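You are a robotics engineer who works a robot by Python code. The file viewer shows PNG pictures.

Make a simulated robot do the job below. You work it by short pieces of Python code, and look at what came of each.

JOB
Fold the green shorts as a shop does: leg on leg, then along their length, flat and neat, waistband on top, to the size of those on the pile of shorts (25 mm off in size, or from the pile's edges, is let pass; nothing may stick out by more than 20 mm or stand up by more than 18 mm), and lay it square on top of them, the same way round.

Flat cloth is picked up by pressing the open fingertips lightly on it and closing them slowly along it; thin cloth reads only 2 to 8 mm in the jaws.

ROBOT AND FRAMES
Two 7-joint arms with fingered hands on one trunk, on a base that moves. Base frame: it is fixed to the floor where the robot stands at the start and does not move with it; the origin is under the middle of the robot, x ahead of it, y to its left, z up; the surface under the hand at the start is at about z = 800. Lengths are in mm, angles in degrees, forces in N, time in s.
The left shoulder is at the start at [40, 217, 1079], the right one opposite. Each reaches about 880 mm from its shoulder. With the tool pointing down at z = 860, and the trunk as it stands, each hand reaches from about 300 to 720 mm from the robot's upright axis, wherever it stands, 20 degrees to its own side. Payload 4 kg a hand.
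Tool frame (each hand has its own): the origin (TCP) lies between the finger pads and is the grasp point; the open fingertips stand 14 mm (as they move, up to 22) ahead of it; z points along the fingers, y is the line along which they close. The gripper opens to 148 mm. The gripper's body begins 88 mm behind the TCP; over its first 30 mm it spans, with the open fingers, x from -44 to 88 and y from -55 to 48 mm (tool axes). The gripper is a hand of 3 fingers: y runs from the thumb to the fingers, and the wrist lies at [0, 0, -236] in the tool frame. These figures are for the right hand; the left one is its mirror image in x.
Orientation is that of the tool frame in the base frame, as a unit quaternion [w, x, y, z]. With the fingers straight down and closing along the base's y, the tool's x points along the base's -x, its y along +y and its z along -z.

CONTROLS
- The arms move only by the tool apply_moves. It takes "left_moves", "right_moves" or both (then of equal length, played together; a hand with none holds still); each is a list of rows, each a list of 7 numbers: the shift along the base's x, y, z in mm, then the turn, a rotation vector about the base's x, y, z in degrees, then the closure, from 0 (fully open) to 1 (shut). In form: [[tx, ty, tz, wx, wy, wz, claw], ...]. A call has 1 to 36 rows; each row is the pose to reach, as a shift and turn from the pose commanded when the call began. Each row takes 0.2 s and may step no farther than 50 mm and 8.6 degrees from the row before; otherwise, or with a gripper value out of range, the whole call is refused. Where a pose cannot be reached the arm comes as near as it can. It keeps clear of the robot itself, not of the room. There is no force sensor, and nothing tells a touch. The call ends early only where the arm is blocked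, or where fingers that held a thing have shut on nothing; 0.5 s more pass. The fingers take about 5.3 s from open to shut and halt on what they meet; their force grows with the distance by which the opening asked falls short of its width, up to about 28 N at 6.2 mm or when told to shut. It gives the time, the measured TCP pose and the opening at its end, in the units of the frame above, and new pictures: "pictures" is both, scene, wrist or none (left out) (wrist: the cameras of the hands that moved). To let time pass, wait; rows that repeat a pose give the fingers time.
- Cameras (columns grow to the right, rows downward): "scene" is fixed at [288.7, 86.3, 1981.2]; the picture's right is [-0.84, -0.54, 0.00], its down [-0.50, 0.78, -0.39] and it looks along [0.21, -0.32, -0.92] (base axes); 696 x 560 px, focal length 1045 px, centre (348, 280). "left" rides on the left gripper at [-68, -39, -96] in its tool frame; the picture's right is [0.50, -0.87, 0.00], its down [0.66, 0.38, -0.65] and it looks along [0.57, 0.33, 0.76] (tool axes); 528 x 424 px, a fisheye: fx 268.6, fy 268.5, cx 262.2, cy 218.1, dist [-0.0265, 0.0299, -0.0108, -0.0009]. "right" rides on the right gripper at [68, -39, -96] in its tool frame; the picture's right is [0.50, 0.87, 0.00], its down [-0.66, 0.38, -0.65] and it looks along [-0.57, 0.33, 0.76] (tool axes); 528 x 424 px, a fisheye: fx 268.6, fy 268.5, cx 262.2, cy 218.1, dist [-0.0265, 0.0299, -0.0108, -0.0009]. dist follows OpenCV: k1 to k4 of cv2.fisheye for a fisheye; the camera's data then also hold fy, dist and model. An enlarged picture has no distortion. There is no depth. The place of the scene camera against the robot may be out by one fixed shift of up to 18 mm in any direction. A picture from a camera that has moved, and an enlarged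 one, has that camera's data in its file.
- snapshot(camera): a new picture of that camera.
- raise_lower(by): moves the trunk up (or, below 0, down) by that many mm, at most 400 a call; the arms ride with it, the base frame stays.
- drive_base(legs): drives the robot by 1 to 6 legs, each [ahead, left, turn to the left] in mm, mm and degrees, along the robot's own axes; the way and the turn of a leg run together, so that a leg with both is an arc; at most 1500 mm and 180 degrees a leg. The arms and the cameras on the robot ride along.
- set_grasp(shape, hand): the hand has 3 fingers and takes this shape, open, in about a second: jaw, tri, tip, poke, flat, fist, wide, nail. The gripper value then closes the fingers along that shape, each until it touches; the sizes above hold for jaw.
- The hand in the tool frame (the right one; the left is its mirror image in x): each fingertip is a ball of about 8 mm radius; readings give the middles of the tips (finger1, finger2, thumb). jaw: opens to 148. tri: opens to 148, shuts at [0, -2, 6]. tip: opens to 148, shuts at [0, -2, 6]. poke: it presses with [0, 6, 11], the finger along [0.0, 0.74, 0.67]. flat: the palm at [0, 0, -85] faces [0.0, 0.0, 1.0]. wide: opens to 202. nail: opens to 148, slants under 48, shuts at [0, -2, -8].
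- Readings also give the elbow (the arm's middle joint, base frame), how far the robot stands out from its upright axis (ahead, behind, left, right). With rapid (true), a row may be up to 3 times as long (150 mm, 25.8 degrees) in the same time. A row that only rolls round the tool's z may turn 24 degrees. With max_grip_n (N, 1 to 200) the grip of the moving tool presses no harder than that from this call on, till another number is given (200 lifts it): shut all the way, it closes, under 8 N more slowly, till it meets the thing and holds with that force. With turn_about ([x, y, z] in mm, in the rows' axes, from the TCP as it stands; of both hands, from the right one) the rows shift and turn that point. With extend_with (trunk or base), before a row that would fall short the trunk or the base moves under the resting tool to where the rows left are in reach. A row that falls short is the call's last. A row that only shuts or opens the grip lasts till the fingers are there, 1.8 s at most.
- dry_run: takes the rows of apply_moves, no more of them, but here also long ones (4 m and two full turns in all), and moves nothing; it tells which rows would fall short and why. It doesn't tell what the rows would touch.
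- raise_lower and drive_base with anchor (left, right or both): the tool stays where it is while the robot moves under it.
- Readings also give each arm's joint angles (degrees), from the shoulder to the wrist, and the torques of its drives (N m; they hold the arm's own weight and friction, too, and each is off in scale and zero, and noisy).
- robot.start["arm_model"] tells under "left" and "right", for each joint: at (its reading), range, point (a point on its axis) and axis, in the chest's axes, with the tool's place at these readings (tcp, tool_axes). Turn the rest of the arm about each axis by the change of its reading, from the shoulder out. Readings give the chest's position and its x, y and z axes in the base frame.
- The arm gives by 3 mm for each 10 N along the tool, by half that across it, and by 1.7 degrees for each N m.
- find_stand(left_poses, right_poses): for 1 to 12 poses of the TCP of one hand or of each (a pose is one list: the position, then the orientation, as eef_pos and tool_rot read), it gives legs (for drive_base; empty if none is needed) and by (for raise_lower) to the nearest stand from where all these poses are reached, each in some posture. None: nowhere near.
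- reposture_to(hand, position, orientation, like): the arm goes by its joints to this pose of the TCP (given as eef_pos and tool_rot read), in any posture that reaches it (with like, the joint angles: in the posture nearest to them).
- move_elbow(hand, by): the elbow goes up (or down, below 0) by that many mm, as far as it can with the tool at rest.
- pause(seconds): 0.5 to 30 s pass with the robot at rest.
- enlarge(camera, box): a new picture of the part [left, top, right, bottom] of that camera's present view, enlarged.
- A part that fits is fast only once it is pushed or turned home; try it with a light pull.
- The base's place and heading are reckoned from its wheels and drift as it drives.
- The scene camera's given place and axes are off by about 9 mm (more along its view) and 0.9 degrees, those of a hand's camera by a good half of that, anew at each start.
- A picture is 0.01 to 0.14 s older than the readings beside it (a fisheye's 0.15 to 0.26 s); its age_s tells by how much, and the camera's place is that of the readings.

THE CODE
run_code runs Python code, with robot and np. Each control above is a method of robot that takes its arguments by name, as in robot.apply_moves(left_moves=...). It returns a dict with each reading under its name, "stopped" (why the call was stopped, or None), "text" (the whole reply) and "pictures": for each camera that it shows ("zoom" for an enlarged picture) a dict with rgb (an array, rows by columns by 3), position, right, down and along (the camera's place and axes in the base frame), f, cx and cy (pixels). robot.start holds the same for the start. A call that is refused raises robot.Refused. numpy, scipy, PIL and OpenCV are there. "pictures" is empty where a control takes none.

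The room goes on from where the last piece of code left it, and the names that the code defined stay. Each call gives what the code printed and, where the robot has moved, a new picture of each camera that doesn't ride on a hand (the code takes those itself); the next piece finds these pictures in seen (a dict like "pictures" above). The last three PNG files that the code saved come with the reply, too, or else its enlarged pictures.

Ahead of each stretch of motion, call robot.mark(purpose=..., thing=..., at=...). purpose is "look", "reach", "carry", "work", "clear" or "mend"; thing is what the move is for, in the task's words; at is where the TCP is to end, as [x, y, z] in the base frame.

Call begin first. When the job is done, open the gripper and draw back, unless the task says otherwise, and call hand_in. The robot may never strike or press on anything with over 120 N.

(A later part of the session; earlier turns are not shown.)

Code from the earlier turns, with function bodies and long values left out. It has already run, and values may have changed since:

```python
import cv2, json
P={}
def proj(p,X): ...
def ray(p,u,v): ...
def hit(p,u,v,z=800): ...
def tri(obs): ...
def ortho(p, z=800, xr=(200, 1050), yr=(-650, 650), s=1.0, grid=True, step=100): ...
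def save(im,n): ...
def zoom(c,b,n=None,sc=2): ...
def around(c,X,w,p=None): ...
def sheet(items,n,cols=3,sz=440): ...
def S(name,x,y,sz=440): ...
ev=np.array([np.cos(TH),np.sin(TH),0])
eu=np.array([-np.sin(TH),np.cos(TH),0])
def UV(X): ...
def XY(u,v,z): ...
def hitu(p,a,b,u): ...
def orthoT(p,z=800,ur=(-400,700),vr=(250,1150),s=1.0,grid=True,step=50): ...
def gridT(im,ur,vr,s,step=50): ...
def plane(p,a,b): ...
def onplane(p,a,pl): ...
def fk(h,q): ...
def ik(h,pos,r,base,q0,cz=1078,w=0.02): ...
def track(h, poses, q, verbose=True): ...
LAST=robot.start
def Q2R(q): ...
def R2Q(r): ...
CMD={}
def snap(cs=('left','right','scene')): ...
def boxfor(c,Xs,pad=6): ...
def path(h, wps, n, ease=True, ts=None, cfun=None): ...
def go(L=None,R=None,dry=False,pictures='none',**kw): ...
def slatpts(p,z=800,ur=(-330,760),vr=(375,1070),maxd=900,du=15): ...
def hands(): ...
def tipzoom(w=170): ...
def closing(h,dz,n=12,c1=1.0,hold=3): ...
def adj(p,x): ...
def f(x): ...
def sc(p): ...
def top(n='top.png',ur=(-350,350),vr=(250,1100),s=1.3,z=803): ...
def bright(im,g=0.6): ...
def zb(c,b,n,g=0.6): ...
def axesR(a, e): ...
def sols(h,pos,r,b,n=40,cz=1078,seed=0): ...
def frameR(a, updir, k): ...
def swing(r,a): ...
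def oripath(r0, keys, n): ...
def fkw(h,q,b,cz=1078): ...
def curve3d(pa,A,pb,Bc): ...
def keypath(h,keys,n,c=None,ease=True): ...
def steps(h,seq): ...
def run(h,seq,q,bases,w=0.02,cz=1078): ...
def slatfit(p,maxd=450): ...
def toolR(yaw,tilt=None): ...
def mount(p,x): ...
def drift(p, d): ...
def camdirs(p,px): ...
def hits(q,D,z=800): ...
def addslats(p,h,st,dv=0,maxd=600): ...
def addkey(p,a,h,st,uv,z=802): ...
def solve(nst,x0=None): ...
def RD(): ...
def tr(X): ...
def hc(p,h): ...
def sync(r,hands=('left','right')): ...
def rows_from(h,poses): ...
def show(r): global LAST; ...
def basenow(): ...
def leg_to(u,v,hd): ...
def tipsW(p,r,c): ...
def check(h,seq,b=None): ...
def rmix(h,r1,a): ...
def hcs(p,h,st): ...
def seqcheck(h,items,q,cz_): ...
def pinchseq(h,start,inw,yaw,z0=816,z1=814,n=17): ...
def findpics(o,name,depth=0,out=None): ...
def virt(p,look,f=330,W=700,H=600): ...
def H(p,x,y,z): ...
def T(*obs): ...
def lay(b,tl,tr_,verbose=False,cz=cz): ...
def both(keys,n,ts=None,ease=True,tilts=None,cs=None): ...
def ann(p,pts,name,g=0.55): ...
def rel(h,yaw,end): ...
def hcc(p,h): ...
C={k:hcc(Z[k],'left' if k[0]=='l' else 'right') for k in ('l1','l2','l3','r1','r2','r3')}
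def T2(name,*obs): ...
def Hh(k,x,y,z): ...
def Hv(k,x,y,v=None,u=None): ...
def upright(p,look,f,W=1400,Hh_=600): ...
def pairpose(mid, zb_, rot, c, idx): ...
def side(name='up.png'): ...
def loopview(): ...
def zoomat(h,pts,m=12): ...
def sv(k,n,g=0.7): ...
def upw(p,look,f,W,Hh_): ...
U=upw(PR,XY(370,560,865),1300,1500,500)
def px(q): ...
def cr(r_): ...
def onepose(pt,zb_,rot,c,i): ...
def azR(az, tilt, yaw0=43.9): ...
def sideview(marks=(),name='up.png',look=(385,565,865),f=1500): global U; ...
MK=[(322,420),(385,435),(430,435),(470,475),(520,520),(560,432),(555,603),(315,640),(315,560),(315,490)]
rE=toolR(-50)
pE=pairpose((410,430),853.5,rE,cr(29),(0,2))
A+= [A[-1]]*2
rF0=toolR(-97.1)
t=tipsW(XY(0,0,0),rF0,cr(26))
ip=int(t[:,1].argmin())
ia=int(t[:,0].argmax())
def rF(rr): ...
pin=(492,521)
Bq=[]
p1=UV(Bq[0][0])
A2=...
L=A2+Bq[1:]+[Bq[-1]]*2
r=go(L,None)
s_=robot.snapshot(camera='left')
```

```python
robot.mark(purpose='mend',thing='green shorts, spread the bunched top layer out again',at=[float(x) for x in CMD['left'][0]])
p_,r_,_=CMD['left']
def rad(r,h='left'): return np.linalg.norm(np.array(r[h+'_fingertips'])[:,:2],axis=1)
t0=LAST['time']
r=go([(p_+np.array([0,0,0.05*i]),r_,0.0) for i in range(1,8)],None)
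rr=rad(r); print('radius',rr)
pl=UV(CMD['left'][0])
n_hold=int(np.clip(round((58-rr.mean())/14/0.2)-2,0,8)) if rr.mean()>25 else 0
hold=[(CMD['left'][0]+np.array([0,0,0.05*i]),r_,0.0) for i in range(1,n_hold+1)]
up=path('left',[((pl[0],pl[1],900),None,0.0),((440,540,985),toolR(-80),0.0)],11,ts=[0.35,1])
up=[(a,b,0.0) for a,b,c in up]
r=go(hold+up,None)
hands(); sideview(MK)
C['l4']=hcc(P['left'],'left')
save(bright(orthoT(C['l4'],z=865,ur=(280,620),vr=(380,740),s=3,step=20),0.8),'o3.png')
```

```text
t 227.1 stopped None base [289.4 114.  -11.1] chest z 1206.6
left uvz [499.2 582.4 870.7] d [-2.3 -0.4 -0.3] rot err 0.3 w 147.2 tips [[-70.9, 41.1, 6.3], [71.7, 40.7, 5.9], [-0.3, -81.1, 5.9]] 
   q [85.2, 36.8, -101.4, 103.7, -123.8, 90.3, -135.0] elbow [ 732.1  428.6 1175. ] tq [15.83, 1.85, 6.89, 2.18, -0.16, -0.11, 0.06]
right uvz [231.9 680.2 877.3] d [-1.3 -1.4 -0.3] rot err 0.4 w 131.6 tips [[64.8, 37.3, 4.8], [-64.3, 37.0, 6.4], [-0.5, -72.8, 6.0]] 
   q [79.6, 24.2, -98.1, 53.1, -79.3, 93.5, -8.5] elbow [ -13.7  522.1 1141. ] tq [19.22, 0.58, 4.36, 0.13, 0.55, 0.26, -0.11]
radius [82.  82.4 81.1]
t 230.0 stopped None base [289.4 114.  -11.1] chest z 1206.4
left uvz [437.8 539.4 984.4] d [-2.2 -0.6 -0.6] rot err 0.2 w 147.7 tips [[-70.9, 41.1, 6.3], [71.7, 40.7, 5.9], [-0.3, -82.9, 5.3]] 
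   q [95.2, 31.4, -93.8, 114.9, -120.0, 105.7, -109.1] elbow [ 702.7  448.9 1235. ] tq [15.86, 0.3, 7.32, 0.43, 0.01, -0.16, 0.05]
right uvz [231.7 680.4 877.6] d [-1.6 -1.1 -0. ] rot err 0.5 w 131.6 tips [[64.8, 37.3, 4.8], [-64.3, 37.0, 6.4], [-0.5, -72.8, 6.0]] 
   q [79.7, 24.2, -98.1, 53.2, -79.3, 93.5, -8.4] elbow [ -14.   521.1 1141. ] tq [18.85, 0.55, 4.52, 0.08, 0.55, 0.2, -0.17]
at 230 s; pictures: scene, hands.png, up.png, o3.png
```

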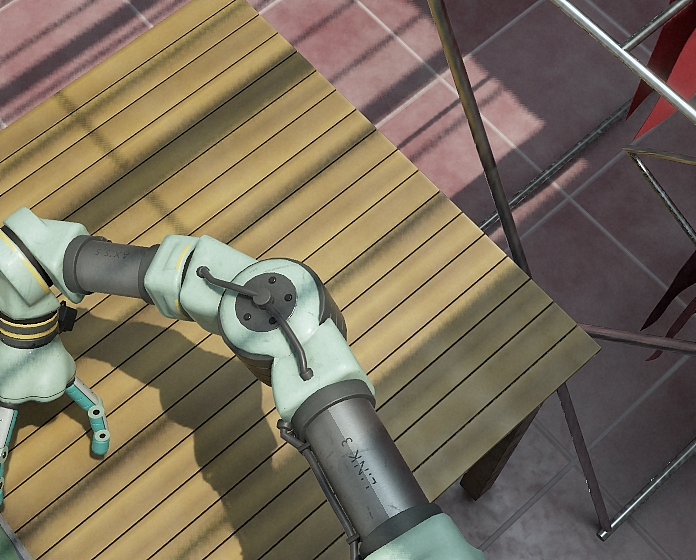

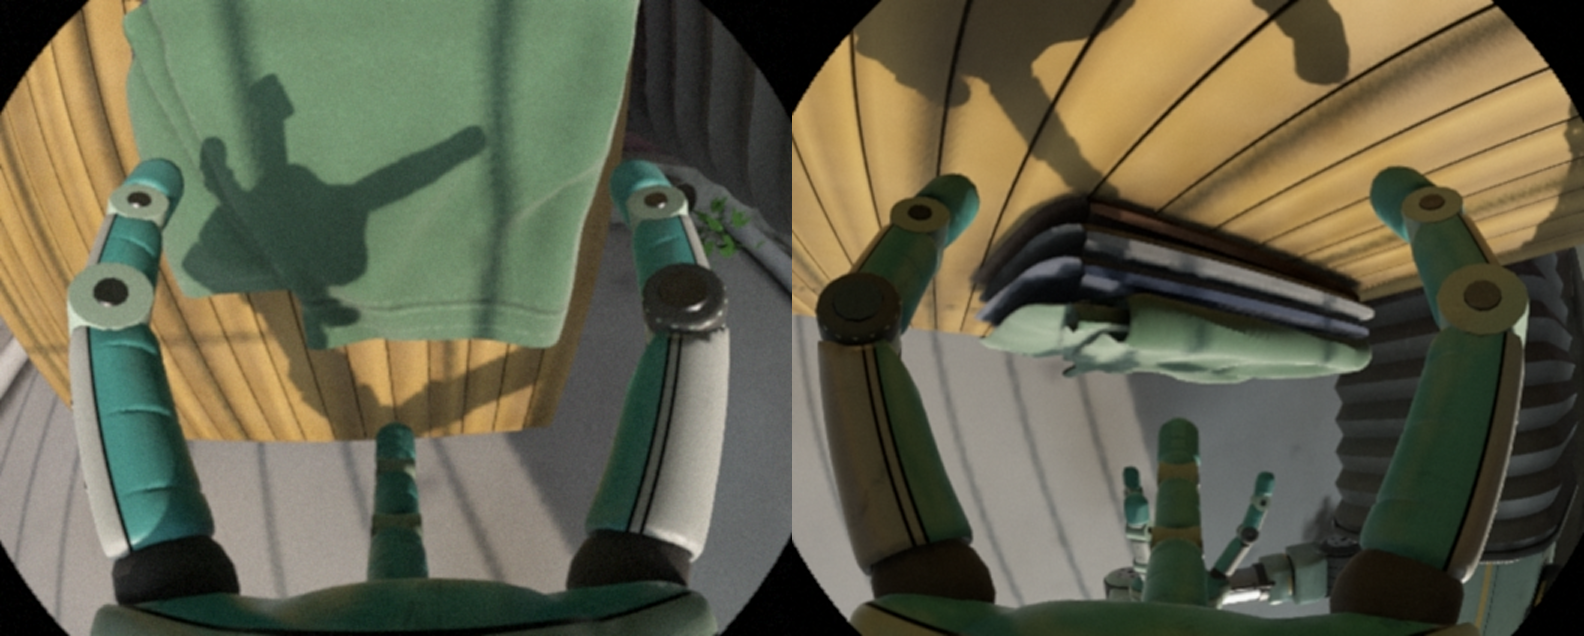

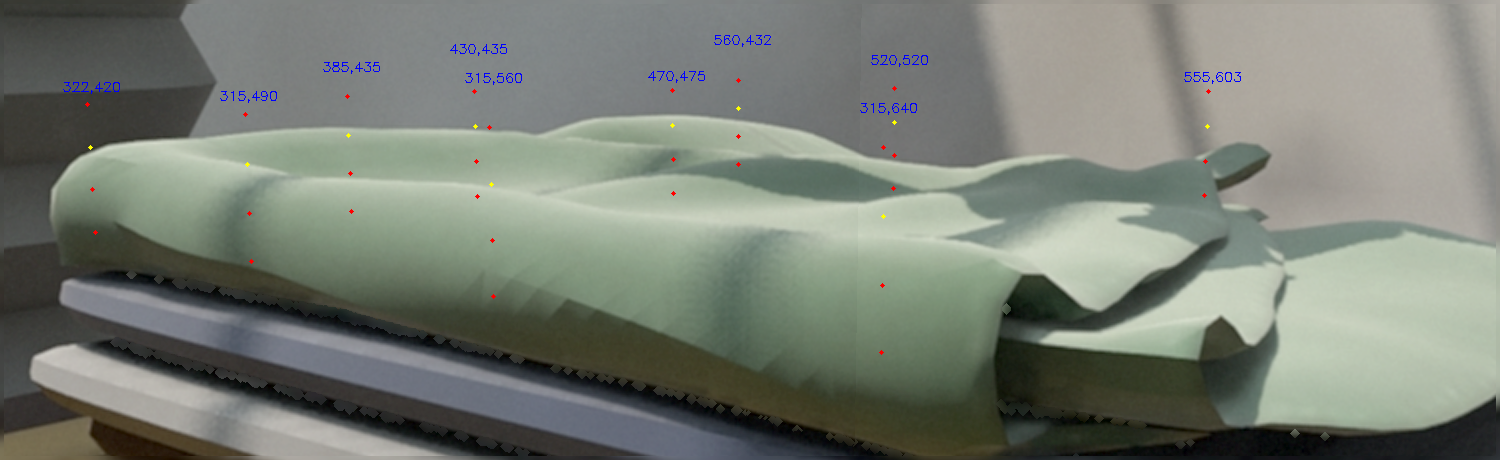

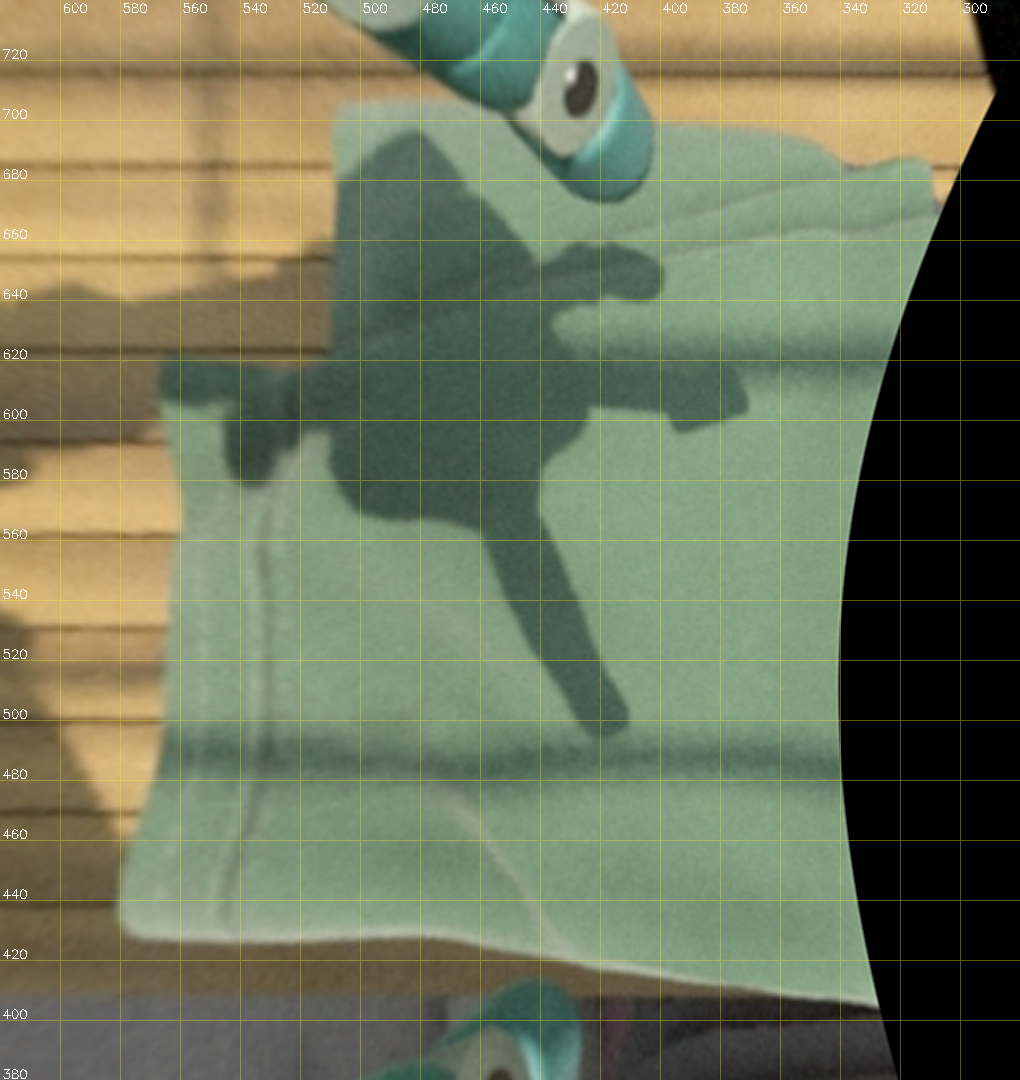

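```python
U0=U['rgb'].copy()
rG=toolR(-51,-1.5*eu)
pG=pairpose((418,431),852.5,rG,0.0,(0,2))
A=path('left',[((pG[0],pG[1]+3,905),rG,0.0),(pG,rG,0.0)],11,ts=[0.62,1])
print(np.round(tipsW(*A[-1]),1))
Lp=A+[A[-1]]*13
check('left',Lp)
robot.mark(purpose='work',thing='green shorts, press the rolled near edge flat',at=[float(x) for x in XY(*pG)])
r=go(Lp,None)
sideview(MK,'up1.png'); U1=U['rgb'].copy()
L=path('left',[((pG[0],pG[1],895),None,0.0),((pG[0]+25,pG[1]+2,920),None,0.0)],6,ts=[0.55,1])
r=go(L,None)
sideview(MK,'up2.png'); U2=U['rgb'].copy()
save(bright(np.vstack([U0[40:300],U1[40:300],U2[40:300]]),0.7),'cmp.png')
```

```text
[[488.7 437.6 860.7]
 [406.6 553.4 863.7]
 [347.3 424.4 860.3]]
left step [19.2  6. ] err 0.0 margin 17 q [  77.   30.  -96.  125. -141.  104.  -66.] elbow [ 691.  445. 1130.] min u [ 691.  445. 1130.]
t 235.1 stopped None base [289.4 114.  -11.1] chest z 1206.9
left uvz [411.8 471.2 870.1] d [-2.4 -0.5  2.5] rot err 0.3 w 147.7 tips [[-70.9, 41.1, 6.3], [71.7, 40.7, 5.9], [-0.3, -82.9, 5.3]] 
   q [77.6, 29.2, -96.3, 126.3, -140.5, 104.7, -64.8] elbow [ 690.   448.6 1133. ] tq [12.49, 1.01, 4.27, 2.03, 0.06, -0.06, 0.04]
right uvz [231.5 680.2 877.3] d [-1.7 -1.4 -0.3] rot err 0.5 w 131.6 tips [[64.8, 37.3, 4.8], [-64.3, 37.0, 6.4], [-0.5, -72.8, 6.0]] 
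   q [79.6, 24.1, -98.1, 53.0, -79.3, 93.5, -8.6] elbow [ -13.7  522.1 1141. ] tq [19.09, 0.44, 4.34, 0.4, 0.56, 0.3, -0.11]
t 236.9 stopped None base [289.4 114.  -11.1] chest z 1206.9
left uvz [437.1 473.2 919.7] d [-2.1 -0.4 -0.3] rot err 0.1 w 147.4 tips [[-70.9, 41.1, 6.3], [71.3, 40.0, 6.5], [-0.3, -82.9, 5.3]] 
   q [83.8, 33.6, -93.3, 129.9, -134.3, 107.2, -67.6] elbow [ 714.6  440.1 1171. ] tq [14.92, 1.37, 6.56, 2.1, 0.11, -0.01, -0.07]
right uvz [231.8 680.3 877.3] d [-1.5 -1.3 -0.3] rot err 0.4 w 131.6 tips [[64.8, 37.3, 4.8], [-64.3, 37.0, 6.4], [-0.5, -72.8, 6.0]] 
   q [79.6, 24.2, -98.1, 53.1, -79.3, 93.5, -8.6] elbow [ -13.7  522.1 1141. ] tq [19.08, 0.27, 4.49, -0.05, 0.53, 0.3, -0.14]
at 237 s; pictures: scene, up1.png, up2.png, cmp.png
```

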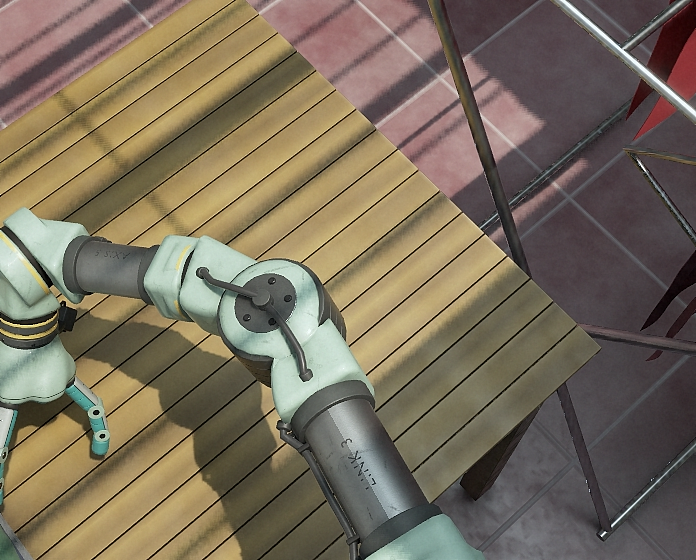

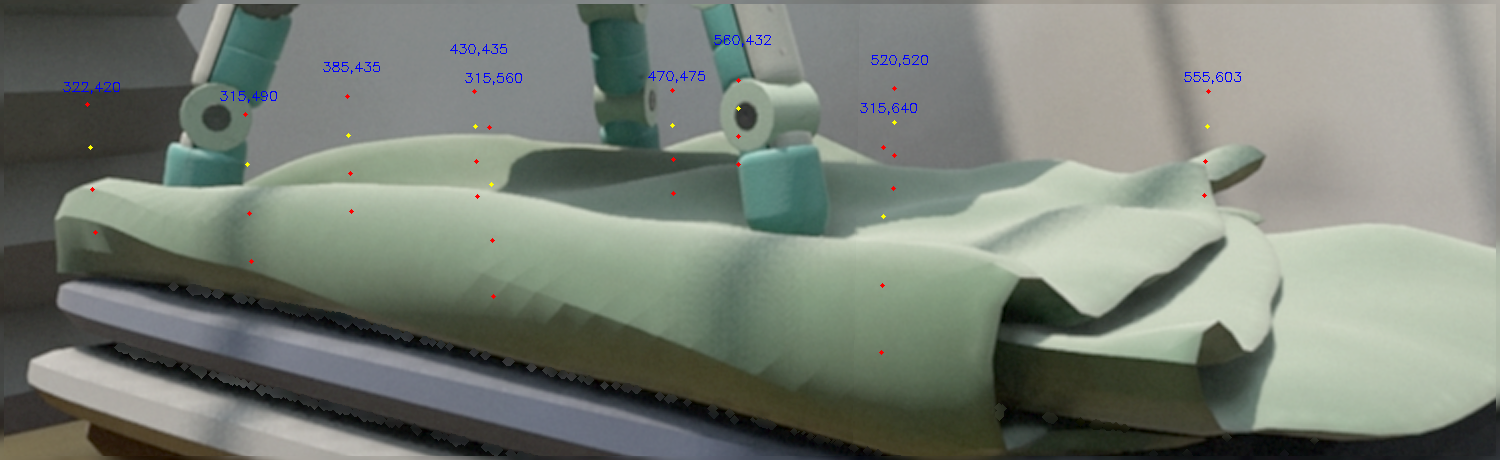

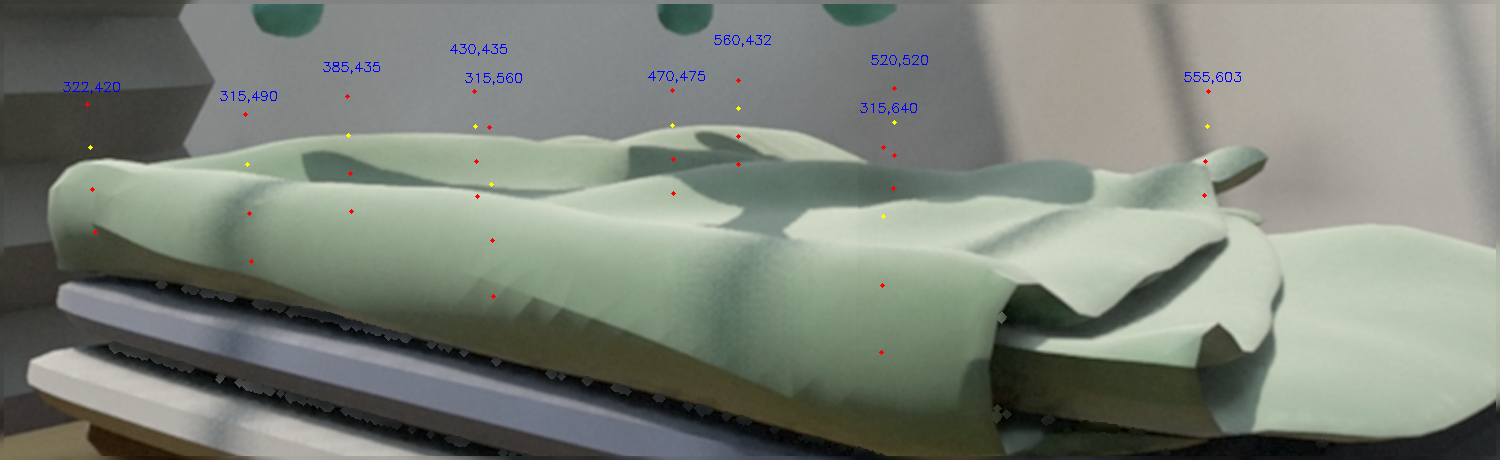

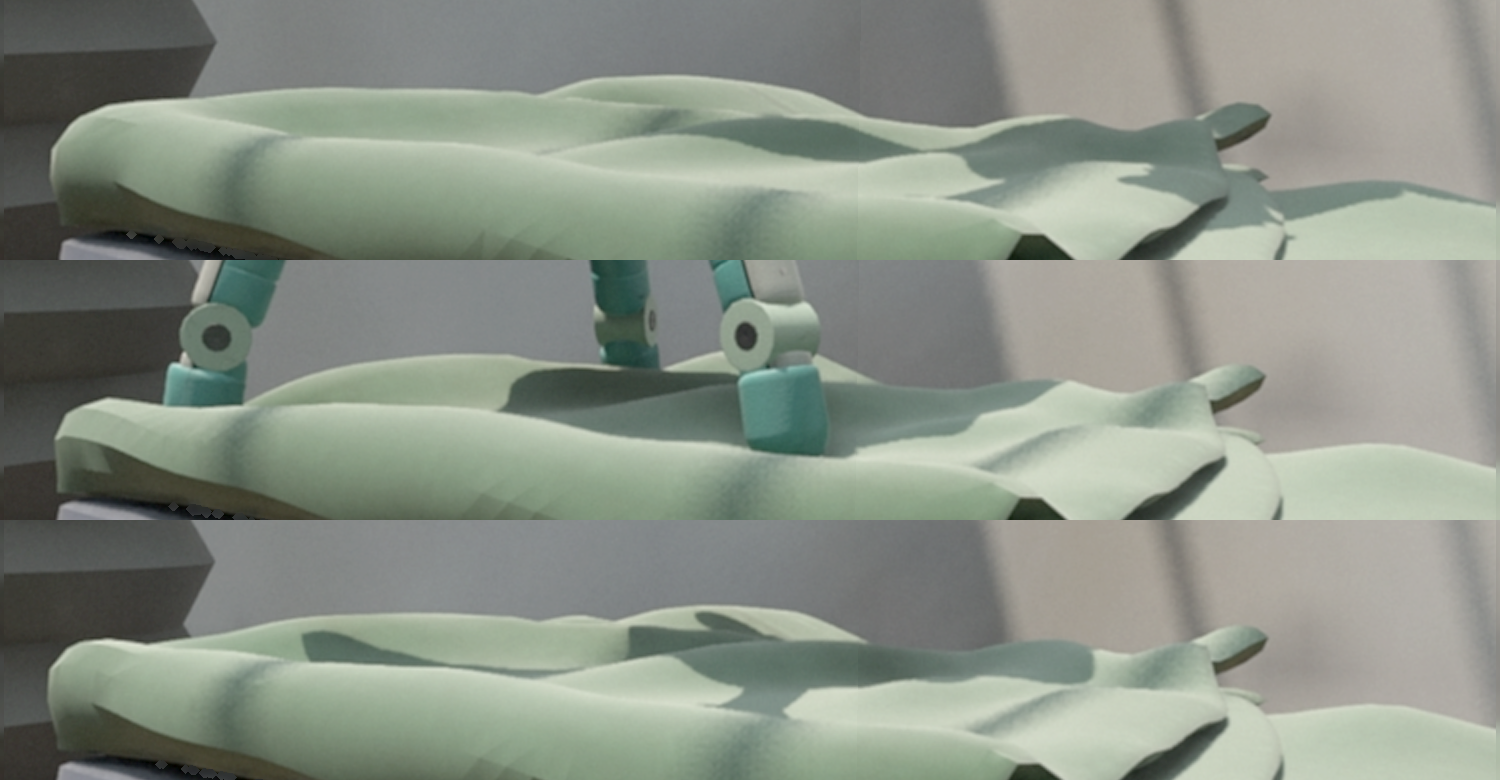

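```python
pH=pairpose((465,434),852,rG,0.0,(0,2))
A=path('left',[((pH[0],pH[1],895),rG,0.0),(pH,rG,0.0)],7,ts=[0.45,1])
print(np.round(tipsW(*A[-1]),1))
Lp=A+[A[-1]]*13
robot.mark(purpose='work',thing='green shorts, press the rolled near edge flat',at=[float(x) for x in XY(*pH)])
r=go(Lp,None)
L=path('left',[((pH[0],pH[1],900),None,0.0),((372,480,1045),toolR(-85),0.0)],13,ts=[0.25,1])
check('left',L)
robot.mark(purpose='clear',thing='green shorts on the pile of shorts',at=[float(x) for x in XY(372,480,1045)])
r=go(L,None)
hands()
sideview(MK,'up2.png'); U3=U['rgb'].copy()
C['l4']=hcc(P['left'],'left'); print(UV(C['l4']['position']))
save(bright(orthoT(C['l4'],z=862,ur=(270,620),vr=(380,740),s=3,step=20),0.8),'o3.png')
```

```text
[[535.7 440.6 860.2]
 [453.6 556.4 863.2]
 [394.3 427.4 859.8]]
t 240.9 stopped None base [289.4 114.  -11.1] chest z 1207.6
left uvz [459.5 474.1 869.5] d [-1.7 -0.6  2.4] rot err 0.2 w 147.9 tips [[-70.9, 41.1, 6.3], [70.9, 41.5, 5.9], [-0.3, -82.9, 5.3]] 
   q [77.4, 37.4, -96.1, 127.9, -140.1, 102.9, -70.4] elbow [ 733.6  419.8 1138. ] tq [11.21, 2.21, 4.7, 1.36, -0.2, -0.27, -0.03]
right uvz [231.8 680.1 877.4] d [-1.4 -1.5 -0.2] rot err 0.4 w 131.6 tips [[64.8, 37.3, 4.8], [-64.3, 37.0, 6.4], [-0.5, -72.8, 6.0]] 
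   q [79.5, 24.1, -98.1, 52.8, -79.3, 93.5, -8.7] elbow [ -12.8  521.8 1141. ] tq [19.25, 0.65, 4.4, 0.37, 0.56, 0.26, -0.13]
left step [22.4  5.3] err 0.0 margin 15 q [  99.   23.  -87.  121. -115.  112. -102.] elbow [ 651.  469. 1268.] min u [ 651.  469. 1268.]
t 244.1 stopped None base [289.4 114.  -11.1] chest z 1207.6
left uvz [ 370.1  479.3 1044.7] d [-1.9 -0.7 -0.3] rot err 0.2 w 146.6 tips [[-70.9, 41.1, 6.3], [70.9, 41.5, 5.9], [-0.3, -82.9, 5.3]] 
   q [100.6, 22.1, -87.1, 122.1, -114.0, 110.4, -99.7] elbow [ 649.6  470.2 1274. ] tq [15.51, 0.52, 7.14, -0.26, 0.12, -0.25, -0.02]
right uvz [231.3 680.3 877.2] d [-1.9 -1.3 -0.4] rot err 0.5 w 131.6 tips [[64.8, 37.3, 4.8], [-64.3, 37.0, 6.4], [-0.5, -72.8, 6.0]] 
   q [79.5, 24.2, -98.1, 53.0, -79.3, 93.4, -8.6] elbow [ -13.7  522.1 1141. ] tq [19.31, 0.81, 4.47, 0.16, 0.54, 0.26, -0.13]
[ 294.6  474.6 1141.7]
at 244 s; pictures: scene, hands.png, up2.png, o3.png
```

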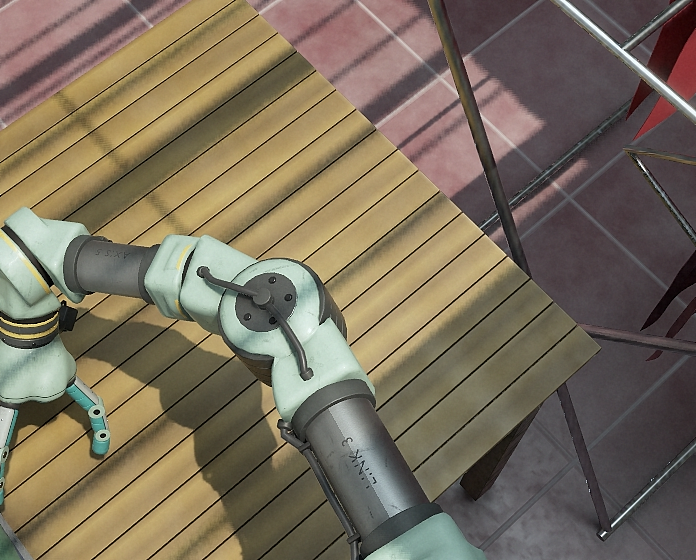

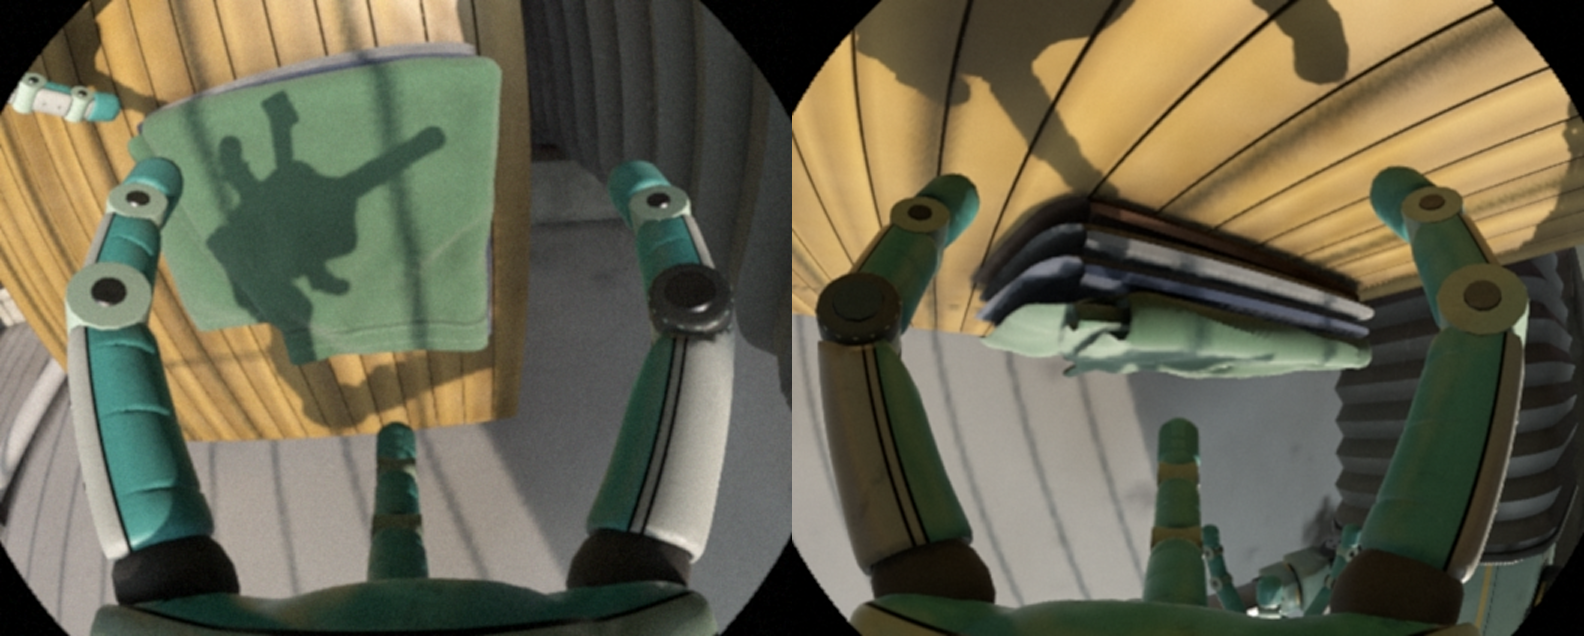

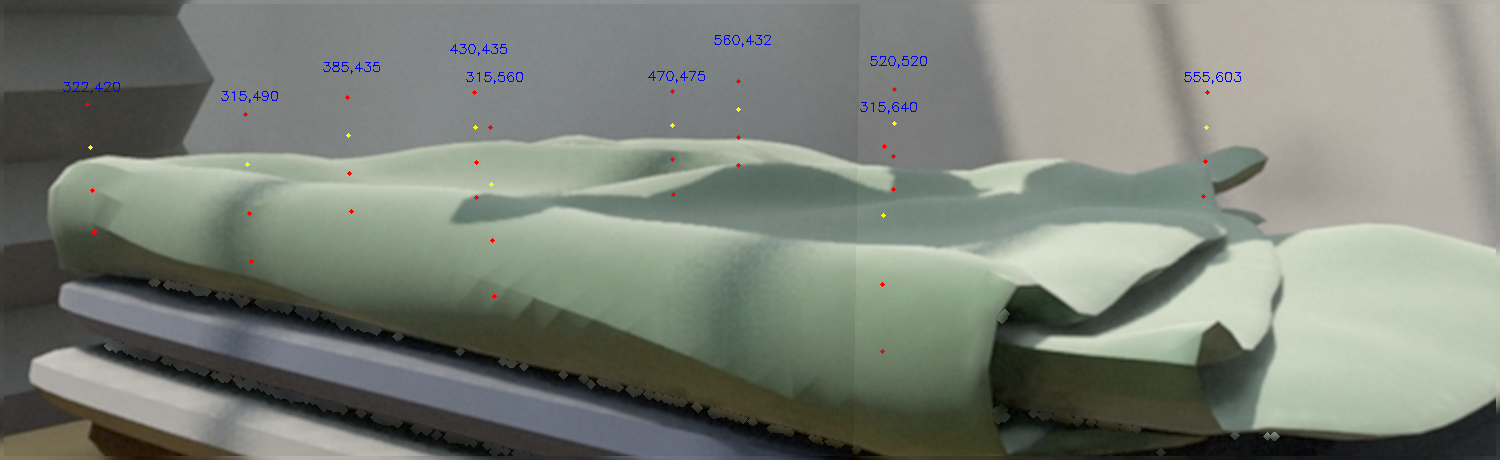

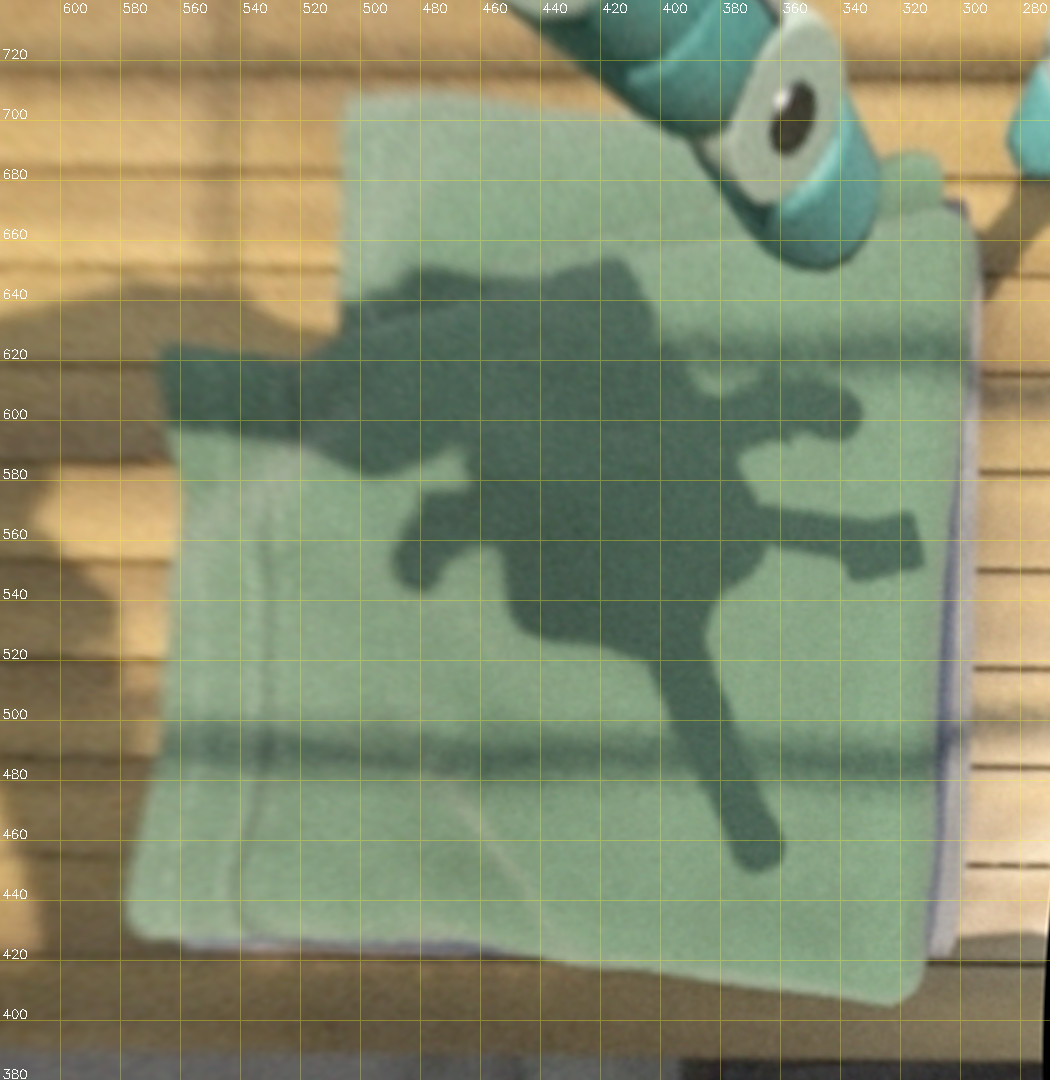

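```python
R=path('right',[((200,680,930),azR(28,30),0.05),((190,640,1030),azR(15,12),0.0)],12,ts=[0.42,1])
check('right',R)
robot.mark(purpose='clear',thing='green shorts on the pile of shorts',at=[float(x) for x in XY(190,640,1030)])
r=go(None,R)
hands()
PRf=hcc(P['right'],'right'); PLf=hcc(P['left'],'left')
C['fr']=zoomat('right',[(290,400,850),(590,410,850),(290,730,830),(590,730,830)])
C['fl']=zoomat('left',[(290,400,850),(590,410,850),(290,730,830),(590,730,830)])
save(np.hstack([cv2.resize(bright(C[k]['rgb'],0.8),(800,800),interpolation=cv2.INTER_CUBIC) for k in ('fl','fr')]),'fin.png')
save(bright(np.hstack([orthoT(C[k],z=858,ur=(270,620),vr=(380,750),s=2.2,step=20) for k in ('fl','fr')]),0.8),'o3.png')
```

```text
right step [18.2  3.7] err 0.0 margin 44 q [ 104.   35. -103.   94.  -97.   91.   48.] elbow [ -86.  493. 1280.] min u [ -87.  496. 1257.]
t 247.7 stopped None base [289.4 114.  -11.1] chest z 1207.6
left uvz [ 369.6  479.3 1044.6] d [-2.4 -0.7 -0.4] rot err 0.1 w 146.6 tips [[-70.9, 41.1, 6.3], [70.9, 41.5, 5.9], [-0.3, -82.9, 5.3]] 
   q [100.5, 22.1, -87.1, 122.0, -114.0, 110.3, -99.6] elbow [ 648.6  470.5 1274. ] tq [15.2, 0.82, 6.63, -0.51, 0.05, -0.1, 0.07]
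right uvz [ 188.   639.  1029.8] d [-2.  -1.  -0.2] rot err 0.2 w 147.9 tips [[71.0, 41.1, 5.7], [-71.4, 41.0, 5.9], [-0.3, -81.7, 6.8]] 
   q [104.7, 37.0, -102.6, 96.1, -97.5, 91.1, 49.0] elbow [ -90.3  489.9 1281. ] tq [16.78, -1.5, 5.7, -0.91, 0.15, 0.08, -0.16]
at 248 s; pictures: scene, hands.png, fin.png, o3.png
```

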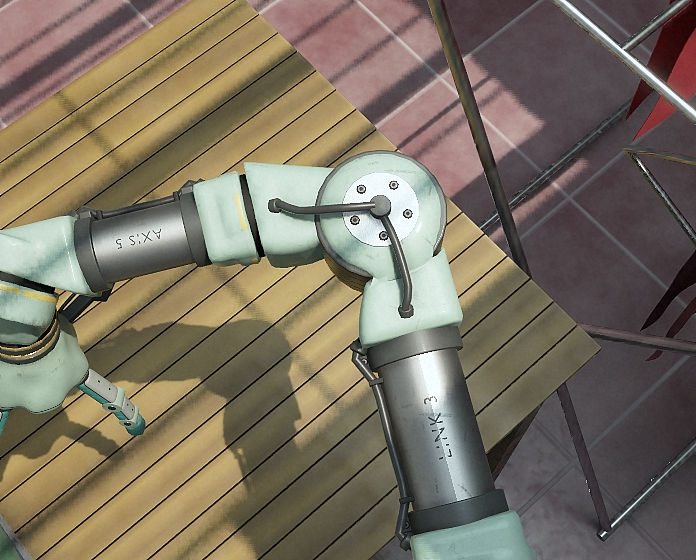

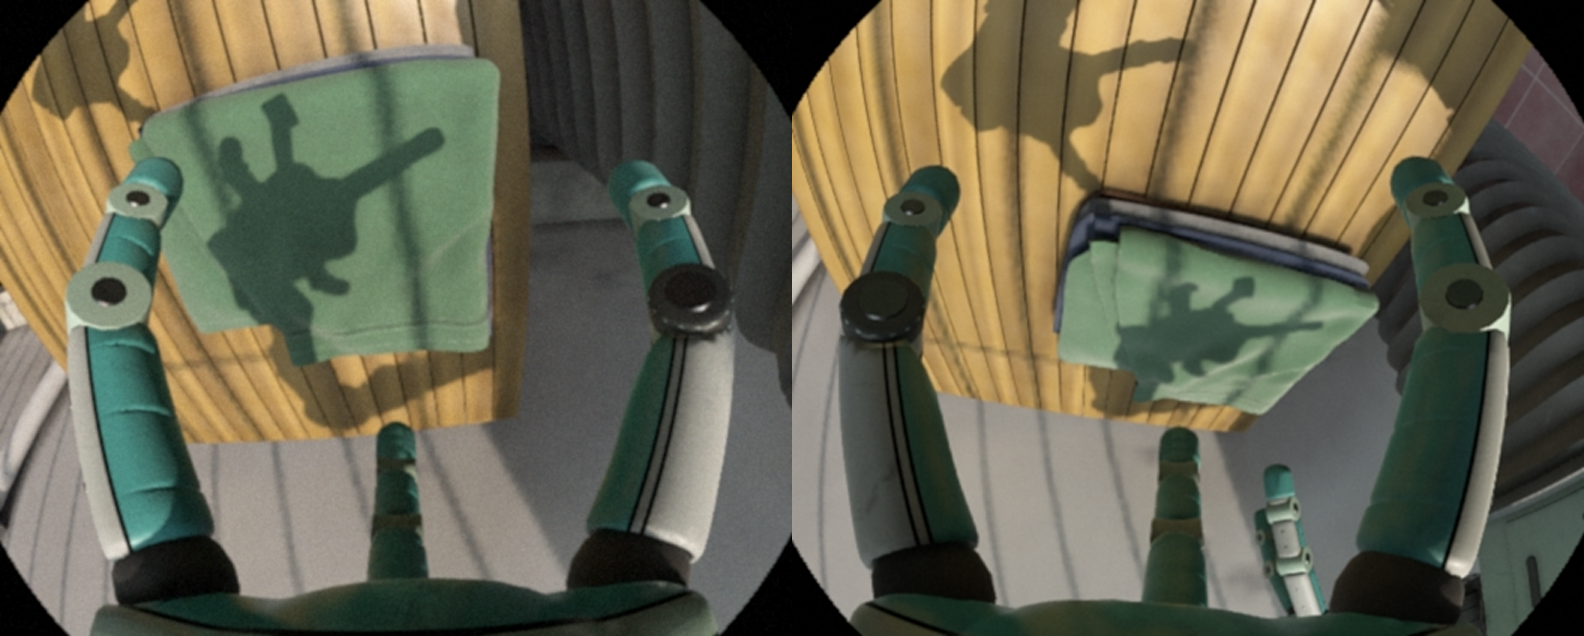

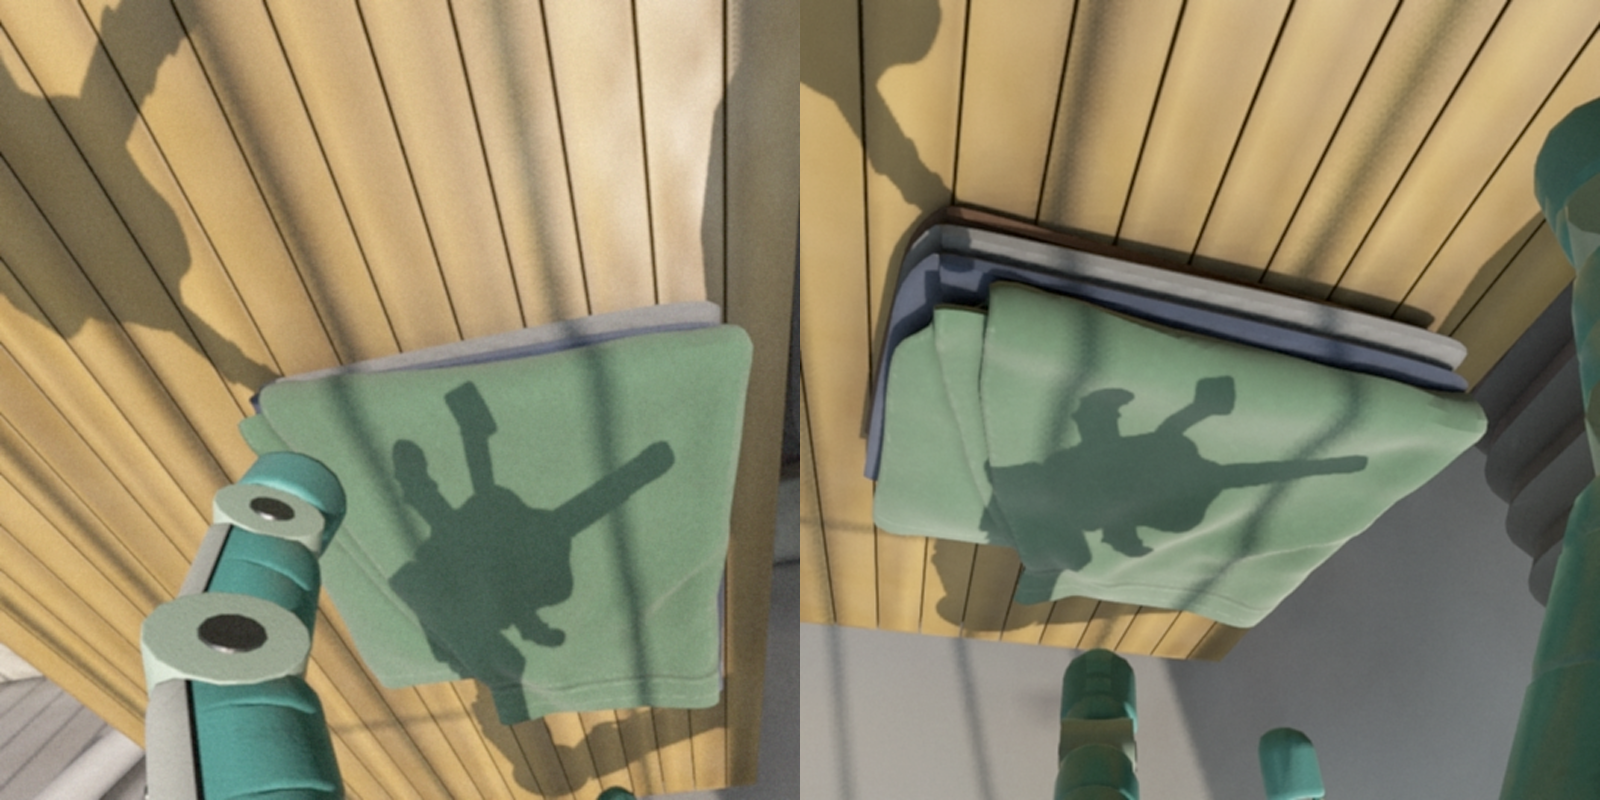

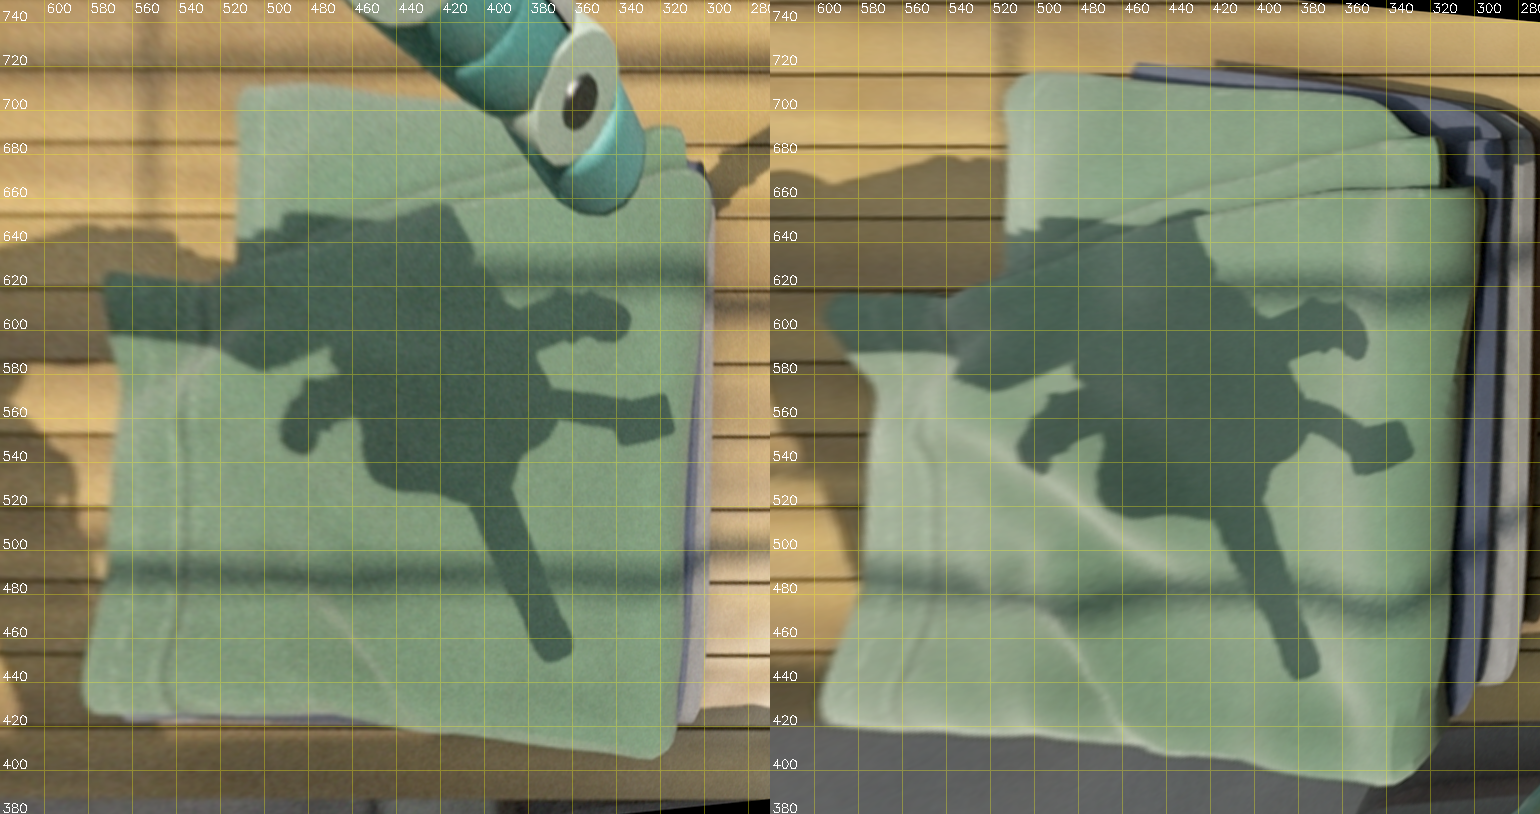

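Request:
hand_in()

```text
Handed in.
```

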